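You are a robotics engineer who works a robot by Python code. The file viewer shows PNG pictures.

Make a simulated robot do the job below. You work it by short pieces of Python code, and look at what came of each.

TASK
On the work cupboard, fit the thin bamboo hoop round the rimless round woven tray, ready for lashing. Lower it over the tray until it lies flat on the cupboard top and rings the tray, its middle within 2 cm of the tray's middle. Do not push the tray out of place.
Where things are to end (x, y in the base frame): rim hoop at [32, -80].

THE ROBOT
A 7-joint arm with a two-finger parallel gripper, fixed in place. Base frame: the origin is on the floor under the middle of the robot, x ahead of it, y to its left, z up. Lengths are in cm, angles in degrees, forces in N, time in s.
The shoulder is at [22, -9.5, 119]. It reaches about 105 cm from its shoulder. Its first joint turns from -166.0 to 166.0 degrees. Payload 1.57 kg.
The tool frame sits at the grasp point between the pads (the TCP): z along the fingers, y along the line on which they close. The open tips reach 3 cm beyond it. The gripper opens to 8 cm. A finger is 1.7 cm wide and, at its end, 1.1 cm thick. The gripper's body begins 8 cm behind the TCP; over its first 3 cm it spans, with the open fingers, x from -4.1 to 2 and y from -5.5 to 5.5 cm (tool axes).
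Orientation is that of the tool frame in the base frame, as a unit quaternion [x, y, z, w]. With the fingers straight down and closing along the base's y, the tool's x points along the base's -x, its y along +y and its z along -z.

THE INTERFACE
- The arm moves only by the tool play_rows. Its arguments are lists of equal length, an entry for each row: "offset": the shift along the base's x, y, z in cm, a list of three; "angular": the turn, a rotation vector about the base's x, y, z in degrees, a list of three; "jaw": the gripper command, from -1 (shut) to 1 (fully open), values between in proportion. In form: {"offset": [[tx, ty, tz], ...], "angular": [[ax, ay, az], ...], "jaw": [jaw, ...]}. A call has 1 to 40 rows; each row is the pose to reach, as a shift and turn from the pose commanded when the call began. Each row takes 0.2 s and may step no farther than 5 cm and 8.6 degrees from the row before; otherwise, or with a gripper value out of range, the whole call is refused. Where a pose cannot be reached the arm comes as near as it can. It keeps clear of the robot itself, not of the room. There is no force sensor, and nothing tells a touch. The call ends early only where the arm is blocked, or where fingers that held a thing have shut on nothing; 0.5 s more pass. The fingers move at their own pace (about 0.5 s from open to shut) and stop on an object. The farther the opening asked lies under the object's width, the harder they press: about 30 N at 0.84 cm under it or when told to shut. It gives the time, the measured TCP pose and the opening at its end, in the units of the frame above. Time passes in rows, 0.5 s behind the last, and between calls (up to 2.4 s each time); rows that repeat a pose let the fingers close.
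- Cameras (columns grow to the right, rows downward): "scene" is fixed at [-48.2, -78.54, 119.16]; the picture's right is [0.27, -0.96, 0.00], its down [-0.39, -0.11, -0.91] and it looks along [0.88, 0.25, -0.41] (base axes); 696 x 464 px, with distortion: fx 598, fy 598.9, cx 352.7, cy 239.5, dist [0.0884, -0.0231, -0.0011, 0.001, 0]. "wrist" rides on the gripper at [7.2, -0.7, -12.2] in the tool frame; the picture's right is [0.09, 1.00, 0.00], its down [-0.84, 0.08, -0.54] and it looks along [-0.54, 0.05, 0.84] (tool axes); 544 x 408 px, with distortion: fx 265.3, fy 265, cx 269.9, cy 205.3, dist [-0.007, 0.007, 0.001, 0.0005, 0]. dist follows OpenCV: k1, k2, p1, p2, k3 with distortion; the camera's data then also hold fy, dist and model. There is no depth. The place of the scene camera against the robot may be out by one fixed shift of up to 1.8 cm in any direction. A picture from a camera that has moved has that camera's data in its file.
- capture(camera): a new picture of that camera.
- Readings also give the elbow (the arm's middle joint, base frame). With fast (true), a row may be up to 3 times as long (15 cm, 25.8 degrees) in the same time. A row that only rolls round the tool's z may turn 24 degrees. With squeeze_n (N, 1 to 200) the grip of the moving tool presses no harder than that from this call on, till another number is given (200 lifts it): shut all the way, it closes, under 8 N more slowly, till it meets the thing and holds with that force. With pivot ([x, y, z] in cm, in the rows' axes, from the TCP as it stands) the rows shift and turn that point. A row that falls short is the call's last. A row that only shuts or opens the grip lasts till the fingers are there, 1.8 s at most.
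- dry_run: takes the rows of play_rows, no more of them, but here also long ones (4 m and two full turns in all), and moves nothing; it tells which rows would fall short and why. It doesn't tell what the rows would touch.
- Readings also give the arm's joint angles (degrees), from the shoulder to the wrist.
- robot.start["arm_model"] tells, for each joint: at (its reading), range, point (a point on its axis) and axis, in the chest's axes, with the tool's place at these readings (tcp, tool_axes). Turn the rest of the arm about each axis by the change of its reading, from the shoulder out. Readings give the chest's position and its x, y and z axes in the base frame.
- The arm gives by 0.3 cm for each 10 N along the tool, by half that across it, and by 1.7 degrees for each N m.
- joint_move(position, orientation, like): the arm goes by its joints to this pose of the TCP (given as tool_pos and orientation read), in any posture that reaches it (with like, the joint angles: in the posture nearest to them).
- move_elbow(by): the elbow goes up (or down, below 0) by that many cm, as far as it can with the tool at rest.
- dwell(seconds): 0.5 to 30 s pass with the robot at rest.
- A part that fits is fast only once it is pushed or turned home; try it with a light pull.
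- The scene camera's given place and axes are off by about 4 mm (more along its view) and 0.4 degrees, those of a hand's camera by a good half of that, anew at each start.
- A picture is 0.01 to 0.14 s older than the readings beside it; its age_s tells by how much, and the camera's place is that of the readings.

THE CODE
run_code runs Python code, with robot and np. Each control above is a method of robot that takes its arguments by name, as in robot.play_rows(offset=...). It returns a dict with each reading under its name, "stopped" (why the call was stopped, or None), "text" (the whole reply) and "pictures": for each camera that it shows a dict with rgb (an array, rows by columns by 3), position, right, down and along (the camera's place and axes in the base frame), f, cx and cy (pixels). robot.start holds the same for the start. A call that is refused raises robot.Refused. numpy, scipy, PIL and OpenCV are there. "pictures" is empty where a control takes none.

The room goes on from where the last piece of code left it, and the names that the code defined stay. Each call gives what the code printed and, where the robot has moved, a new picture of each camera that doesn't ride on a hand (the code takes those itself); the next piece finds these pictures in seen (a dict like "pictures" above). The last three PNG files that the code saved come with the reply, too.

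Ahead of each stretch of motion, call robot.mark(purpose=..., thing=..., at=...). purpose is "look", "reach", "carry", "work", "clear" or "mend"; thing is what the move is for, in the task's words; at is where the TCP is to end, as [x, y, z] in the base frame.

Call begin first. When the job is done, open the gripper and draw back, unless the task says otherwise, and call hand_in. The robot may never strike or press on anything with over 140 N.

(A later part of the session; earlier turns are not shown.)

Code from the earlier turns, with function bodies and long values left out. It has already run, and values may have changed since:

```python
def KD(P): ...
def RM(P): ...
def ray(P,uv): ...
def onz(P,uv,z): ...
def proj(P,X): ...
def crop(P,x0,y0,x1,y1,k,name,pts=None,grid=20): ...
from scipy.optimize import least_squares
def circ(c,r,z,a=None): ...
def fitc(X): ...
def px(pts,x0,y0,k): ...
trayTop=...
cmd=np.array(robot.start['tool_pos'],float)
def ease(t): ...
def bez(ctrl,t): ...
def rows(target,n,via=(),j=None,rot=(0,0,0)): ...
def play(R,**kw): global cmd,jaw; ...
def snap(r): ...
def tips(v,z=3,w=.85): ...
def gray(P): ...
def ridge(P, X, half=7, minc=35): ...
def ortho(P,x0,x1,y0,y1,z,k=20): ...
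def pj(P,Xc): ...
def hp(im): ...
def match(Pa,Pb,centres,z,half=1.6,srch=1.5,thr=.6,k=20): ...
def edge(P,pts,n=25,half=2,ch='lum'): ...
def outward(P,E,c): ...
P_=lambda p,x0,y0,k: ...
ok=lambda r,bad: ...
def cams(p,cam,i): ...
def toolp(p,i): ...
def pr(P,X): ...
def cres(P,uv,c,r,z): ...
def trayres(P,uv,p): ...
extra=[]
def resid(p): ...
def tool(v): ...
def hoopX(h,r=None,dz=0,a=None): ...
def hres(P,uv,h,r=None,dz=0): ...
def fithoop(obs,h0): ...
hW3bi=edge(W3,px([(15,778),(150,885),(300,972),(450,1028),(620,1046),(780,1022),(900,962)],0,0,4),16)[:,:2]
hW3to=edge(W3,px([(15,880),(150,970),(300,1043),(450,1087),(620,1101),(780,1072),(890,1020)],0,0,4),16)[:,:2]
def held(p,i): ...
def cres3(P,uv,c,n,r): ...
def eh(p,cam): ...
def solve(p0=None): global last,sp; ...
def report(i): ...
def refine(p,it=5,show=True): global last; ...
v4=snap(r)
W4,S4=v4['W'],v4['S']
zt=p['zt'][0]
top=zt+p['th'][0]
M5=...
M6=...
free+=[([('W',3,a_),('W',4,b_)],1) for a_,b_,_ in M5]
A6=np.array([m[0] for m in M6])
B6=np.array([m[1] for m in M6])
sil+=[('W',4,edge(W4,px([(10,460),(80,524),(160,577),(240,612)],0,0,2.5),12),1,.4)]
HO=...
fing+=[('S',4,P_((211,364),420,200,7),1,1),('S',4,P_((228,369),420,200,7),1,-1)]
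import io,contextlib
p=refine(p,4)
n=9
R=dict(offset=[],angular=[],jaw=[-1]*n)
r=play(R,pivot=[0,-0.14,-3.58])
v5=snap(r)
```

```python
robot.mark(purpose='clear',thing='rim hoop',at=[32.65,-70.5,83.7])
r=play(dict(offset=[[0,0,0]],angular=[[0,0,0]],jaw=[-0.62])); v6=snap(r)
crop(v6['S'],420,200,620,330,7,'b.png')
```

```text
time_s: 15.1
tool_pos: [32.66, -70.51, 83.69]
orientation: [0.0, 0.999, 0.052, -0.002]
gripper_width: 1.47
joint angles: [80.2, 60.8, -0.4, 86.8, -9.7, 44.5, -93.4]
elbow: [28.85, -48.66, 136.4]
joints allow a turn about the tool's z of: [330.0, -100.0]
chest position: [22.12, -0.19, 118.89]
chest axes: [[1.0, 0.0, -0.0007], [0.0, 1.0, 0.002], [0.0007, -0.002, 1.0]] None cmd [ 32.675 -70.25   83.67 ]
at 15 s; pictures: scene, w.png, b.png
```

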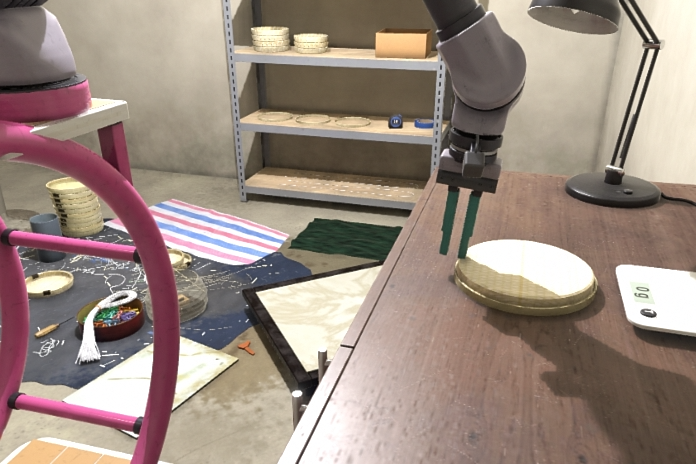

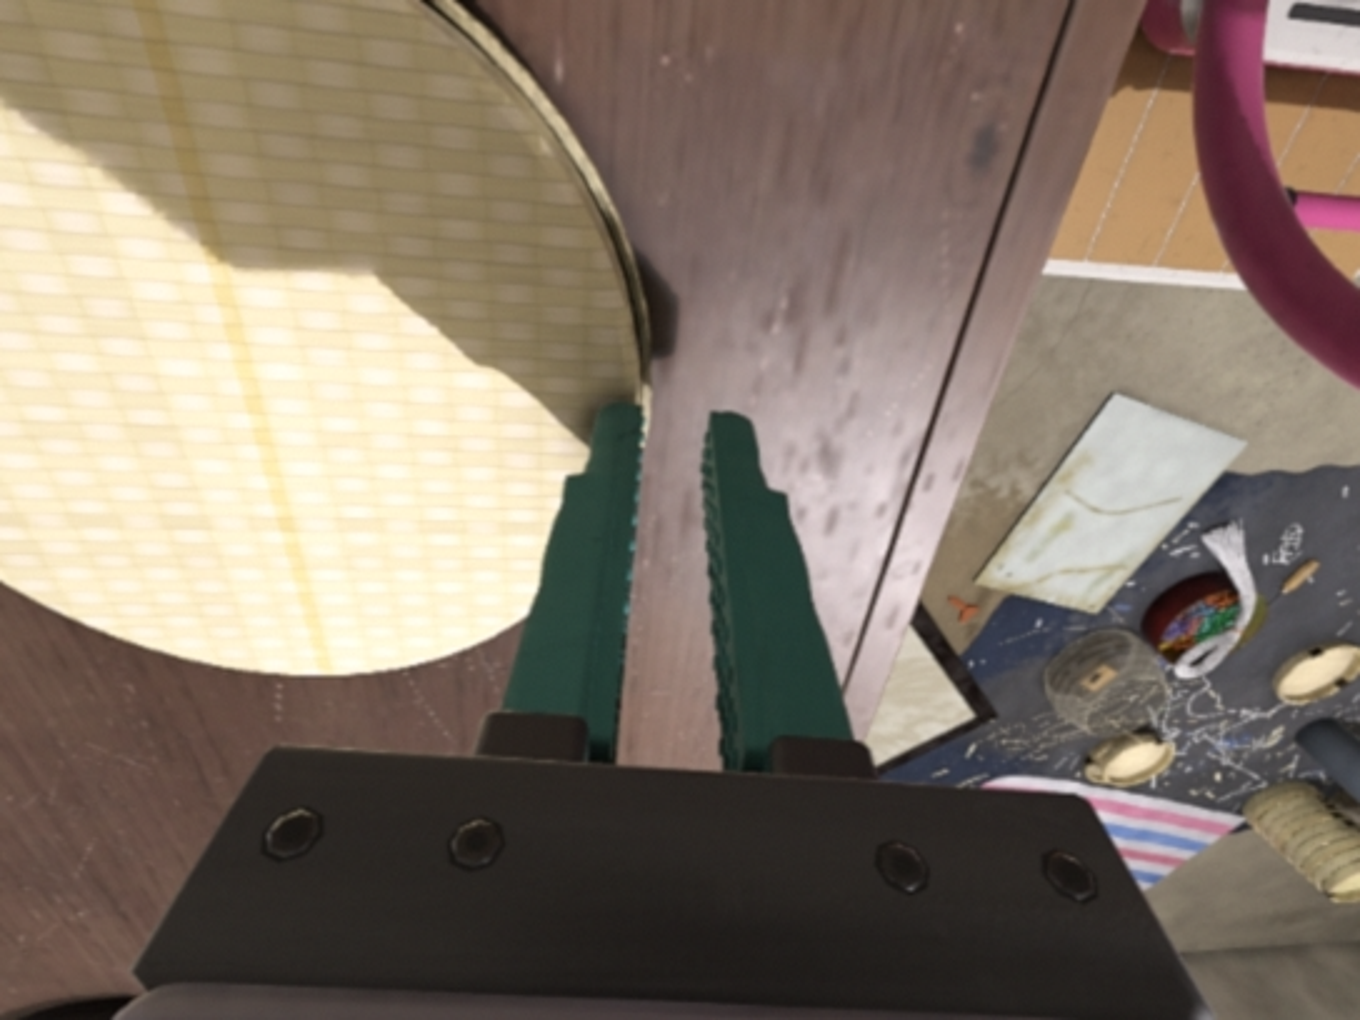

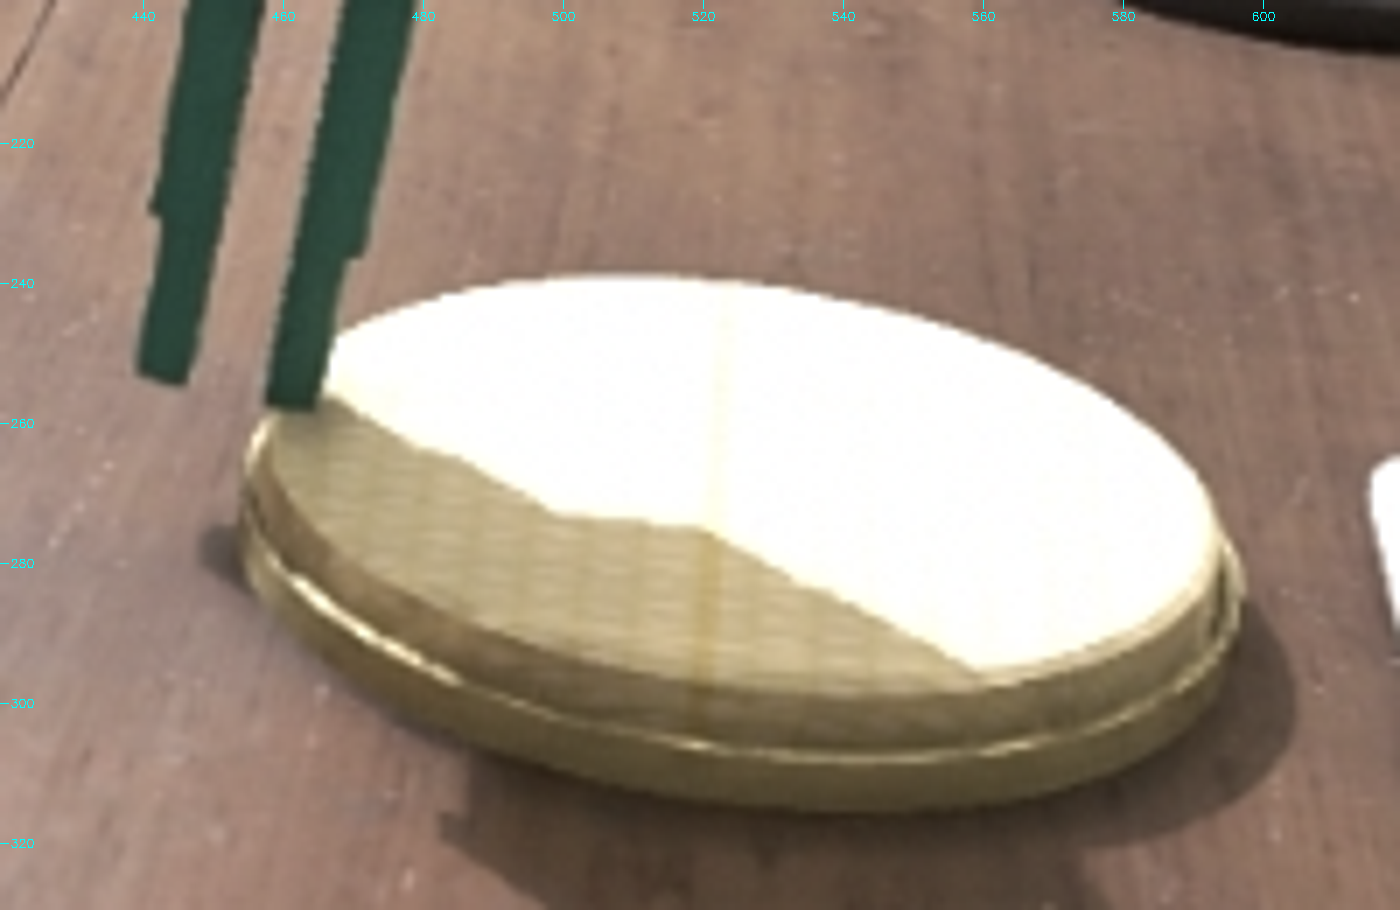

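```python
for i in (4,5):
    print('tray top marks',i,i+1,[m[2][2:] for m in match(cams(p,'W',i),cams(p,'W',i+1),[(35,-80),(37,-80),(39,-80)],top,half=1.4,srch=.9,thr=.6)])
    print('wood marks',[m[2][2:] for m in match(cams(p,'W',i),cams(p,'W',i+1),[(26,-69.5),(28,-63.8),(31,-67)],zt,half=1.2,srch=.9,thr=.6)])
CS=cams(p,'S',6)
E=edge(CS,px([(380,317),(500,283),(620,274),(760,283),(900,309),(1050,361),(1150,424),(1205,490)],420,200,7),25)
rr=least_squares(lambda c:trayres(CS,E[:,:2],dict(p,tc=c))-p['bias'][0],p['tc']); print('tray now',rr.x,'was',p['tc'])
uv=px([(262,555),(330,616),(410,667),(540,716),(690,747),(850,759),(1020,748),(1120,716),(1200,667)],420,200,7)
print('hoop top residual px if flat',cres(CS,uv,rr.x,p['hr'][0],zt+p['hh'][0]))
R6,t6=toolp(p,6); print('inner tip corners z - tray top',[(t6+R6@[0,-y,3])-[0,0,top] for y in (.8,1.9)])
crop(v6['W'],200,120,320,220,10,'a.png',grid=10)
```

```text
tray top marks 4 5 [(np.float64(-0.15), np.float64(0.16), 0.99), (np.float64(-0.17), np.float64(0.16), 0.99), (np.float64(-0.17), np.float64(0.15), 0.94)]
wood marks [(np.float64(-0.08), np.float64(0.07), 0.96), (np.float64(-0.1), np.float64(0.03), 0.96), (np.float64(-0.13), np.float64(0.05), 0.97)]
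tray top marks 5 6 [(np.float64(-0.0), np.float64(-0.64), 0.99), (np.float64(-0.0), np.float64(-0.64), 0.99), (np.float64(-0.0), np.float64(-0.64), 0.99)]
wood marks [(np.float64(-0.0), np.float64(-0.0), 0.98), (np.float64(0.0), np.float64(-0.0), 0.98), (np.float64(0.0), np.float64(-0.0), 1.0)]
tray now [ 32.42  -80.312] was [ 32.426 -79.664]
hoop top residual px if flat [ 1.135  0.364  0.692  0.479  0.069 -0.168  0.177 -0.225  0.221]
inner tip corners z - tray top [array([ 32.63 , -70.965,   0.073]), array([ 32.628, -72.059,  -0.04 ])]
at 15 s; pictures: a.png
```

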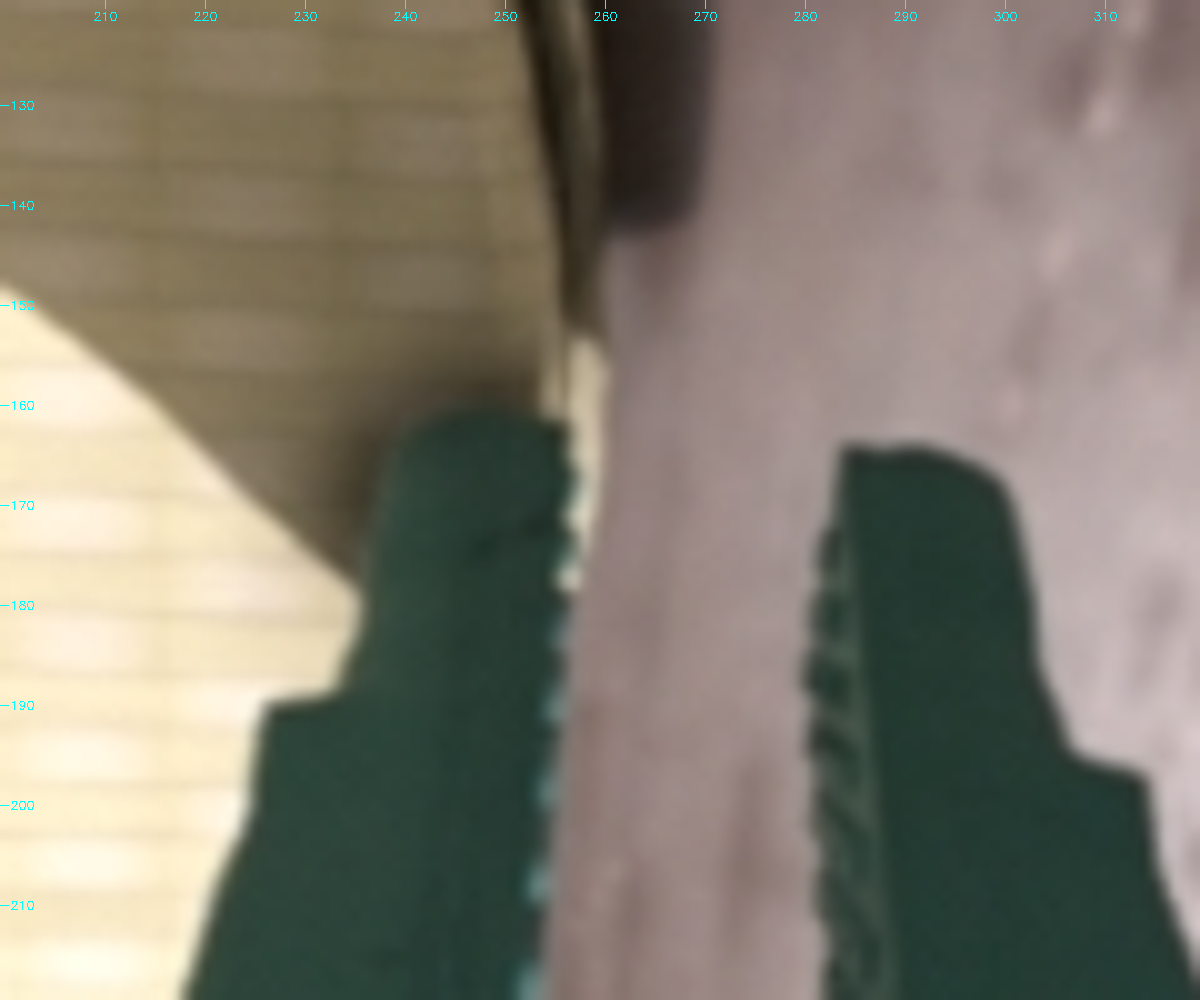

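```python
cmd=np.array([32.66,-70.51,83.69])
robot.mark(purpose='mend',thing='woven tray',at=[32.66,-69.9,83.7])
r=play(rows(cmd+[0,.62,0],3))
robot.mark(purpose='clear',thing='rim hoop',at=[32.7,-63,98])
R=rows(np.array([32.7,-63,98.]),9,via=[cmd+[0,0,9]],rot=(-6,0,0))
R['jaw']=[-.62,-.62,-.62,-.4,0,.4,.8,1,1]
r=play(R); v7=snap(r)
crop(v7['S'],420,200,620,330,7,'b.png')
CS=cams(p,'S',7); E=edge(CS,trayTop[1:12],30,half=5)
rr=least_squares(lambda c:trayres(CS,E[:,:2],dict(p,tc=c))-p['bias'][0],p['tc'],loss='soft_l1'); print('tray now',rr.x,'was',p['tc'])
X=circ(rr.x,p['hr'][0],zt+p['hh'][0])[::2]
crop(v7['S'],420,200,620,330,7,'b.png',[(pr(CS,X),(255,0,0))])
crop(v7['W'],0,0,260,220,5,'a.png',[(pr(cams(p,'W',7),X),(255,0,0))])
```

```text
time_s: 16.2
tool_pos: [32.61, -69.97, 83.81]
orientation: [0.0, 0.999, 0.051, -0.001]
gripper_width: 1.48
joint angles: [80.2, 60.2, -0.3, 88.2, -9.4, 43.3, -93.1]
elbow: [28.55, -48.47, 137.0]
joints allow a turn about the tool's z of: [330.0, -110.0]
chest position: [22.12, -0.19, 118.89]
chest axes: [[1.0, 0.0, -0.0007], [0.0, 1.0, 0.002], [0.0007, -0.002, 1.0]] None cmd [ 32.66 -69.89  83.69]
time_s: 18.4
tool_pos: [32.52, -62.88, 97.92]
orientation: [0.001, 1.0, -0.002, 0.0]
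gripper_width: 7.96
joint angles: [77.4, 37.8, -1.9, 109.3, -7.6, 37.9, -90.3]
elbow: [28.66, -38.92, 150.9]
joints allow a turn about the tool's z of: [360.0, -120.0]
chest position: [22.12, -0.16, 118.89]
chest axes: [[1.0, 0.0, -0.0007], [0.0, 1.0, 0.0017], [0.0007, -0.0017, 1.0]] None cmd [ 32.7 -63.   98. ]
tray now [ 32.422 -80.081] was [ 32.426 -79.664]
at 18 s; pictures: scene, w.png, b.png, a.png
```

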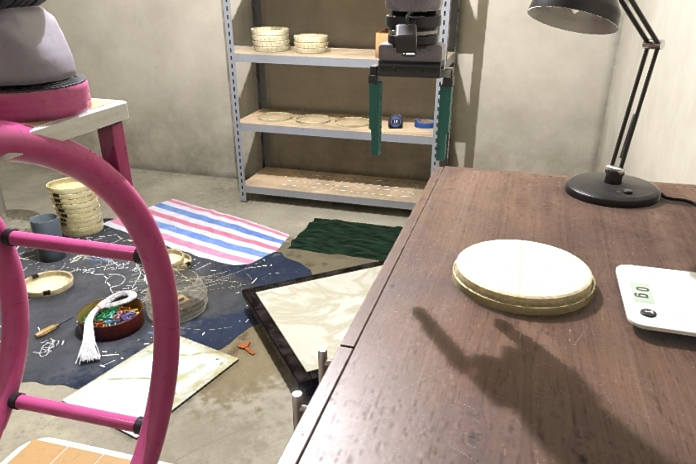

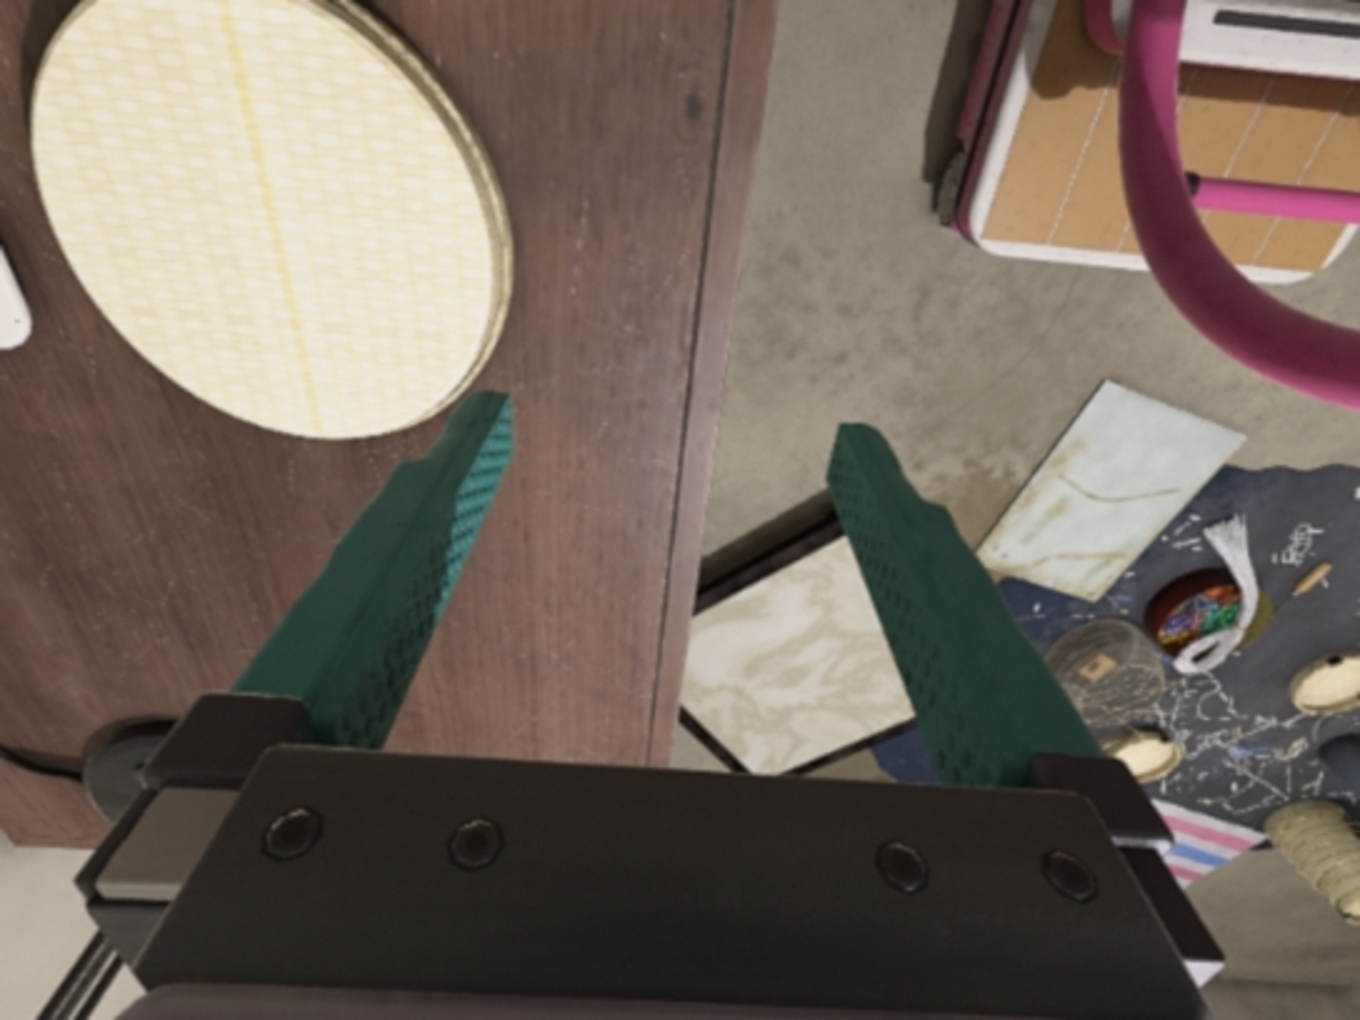

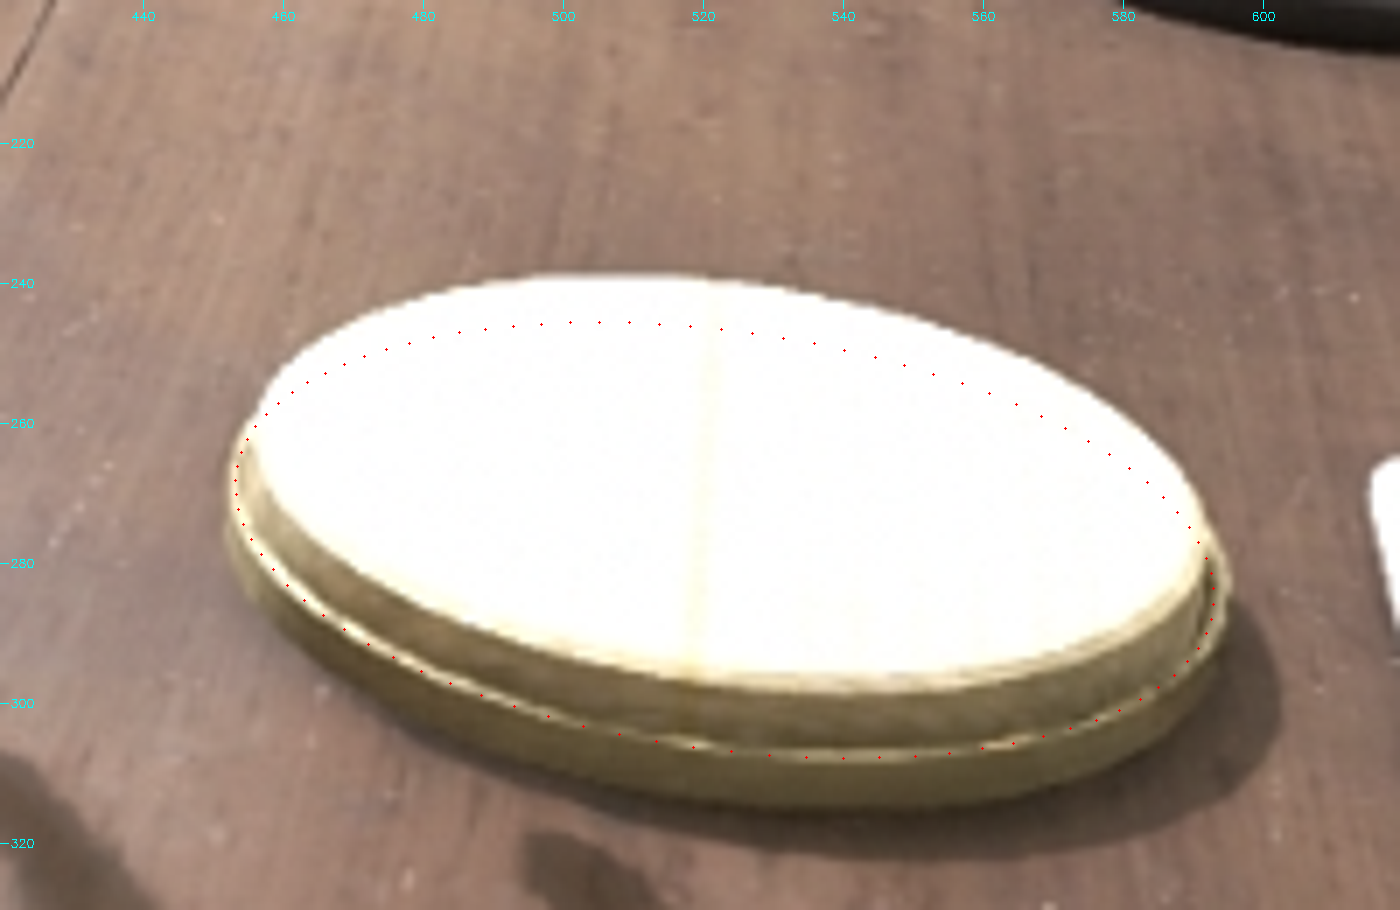

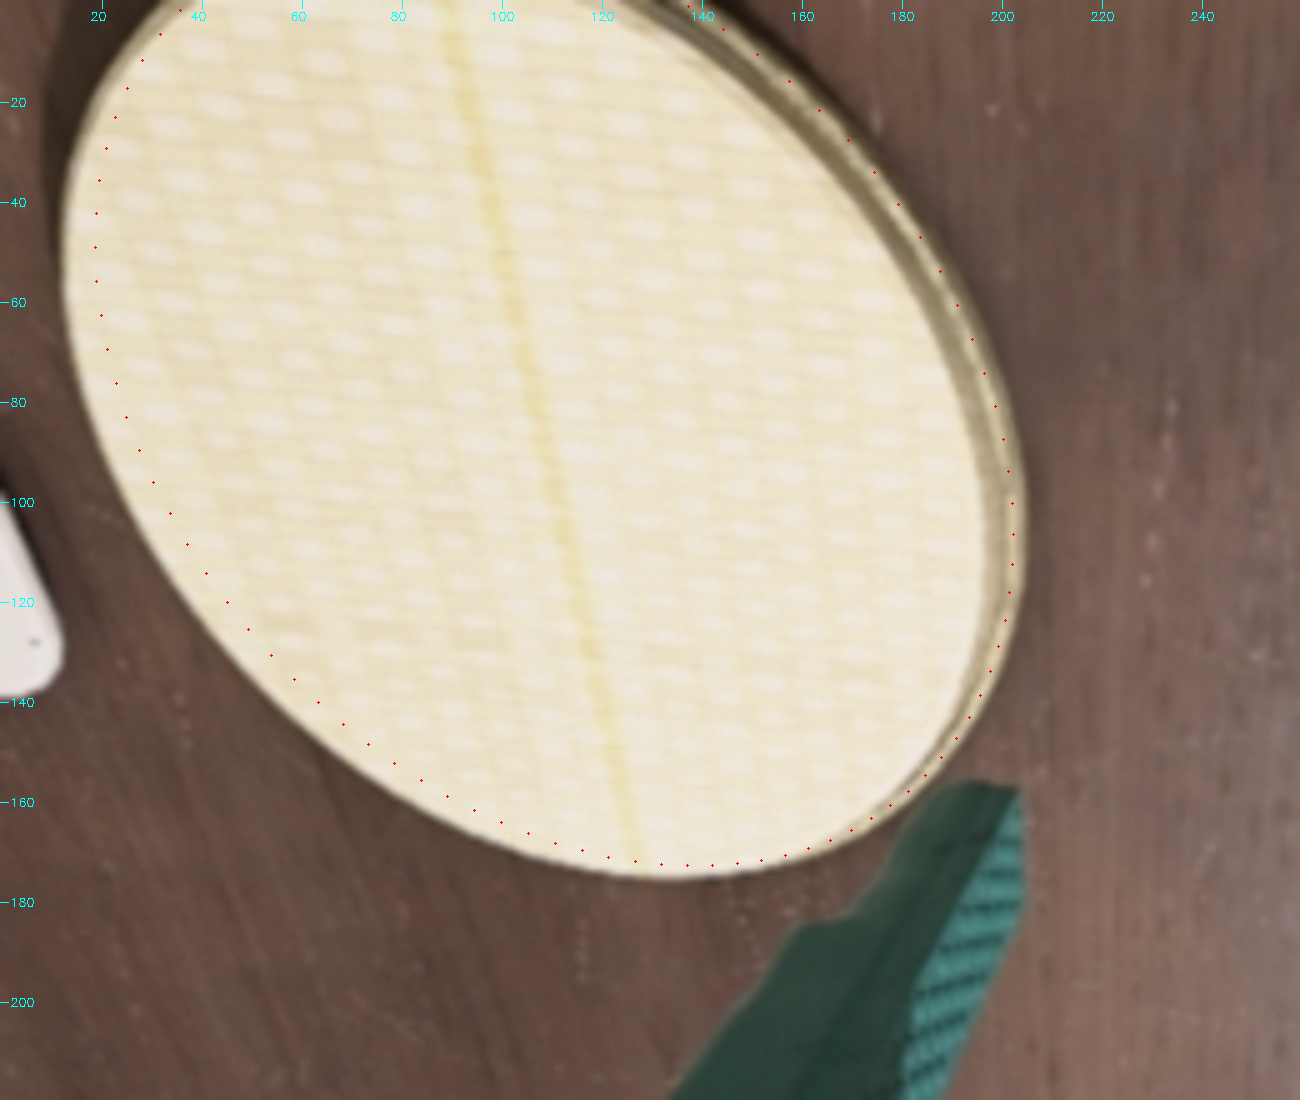

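Request:
hand_in()

```text
Handed in.
```

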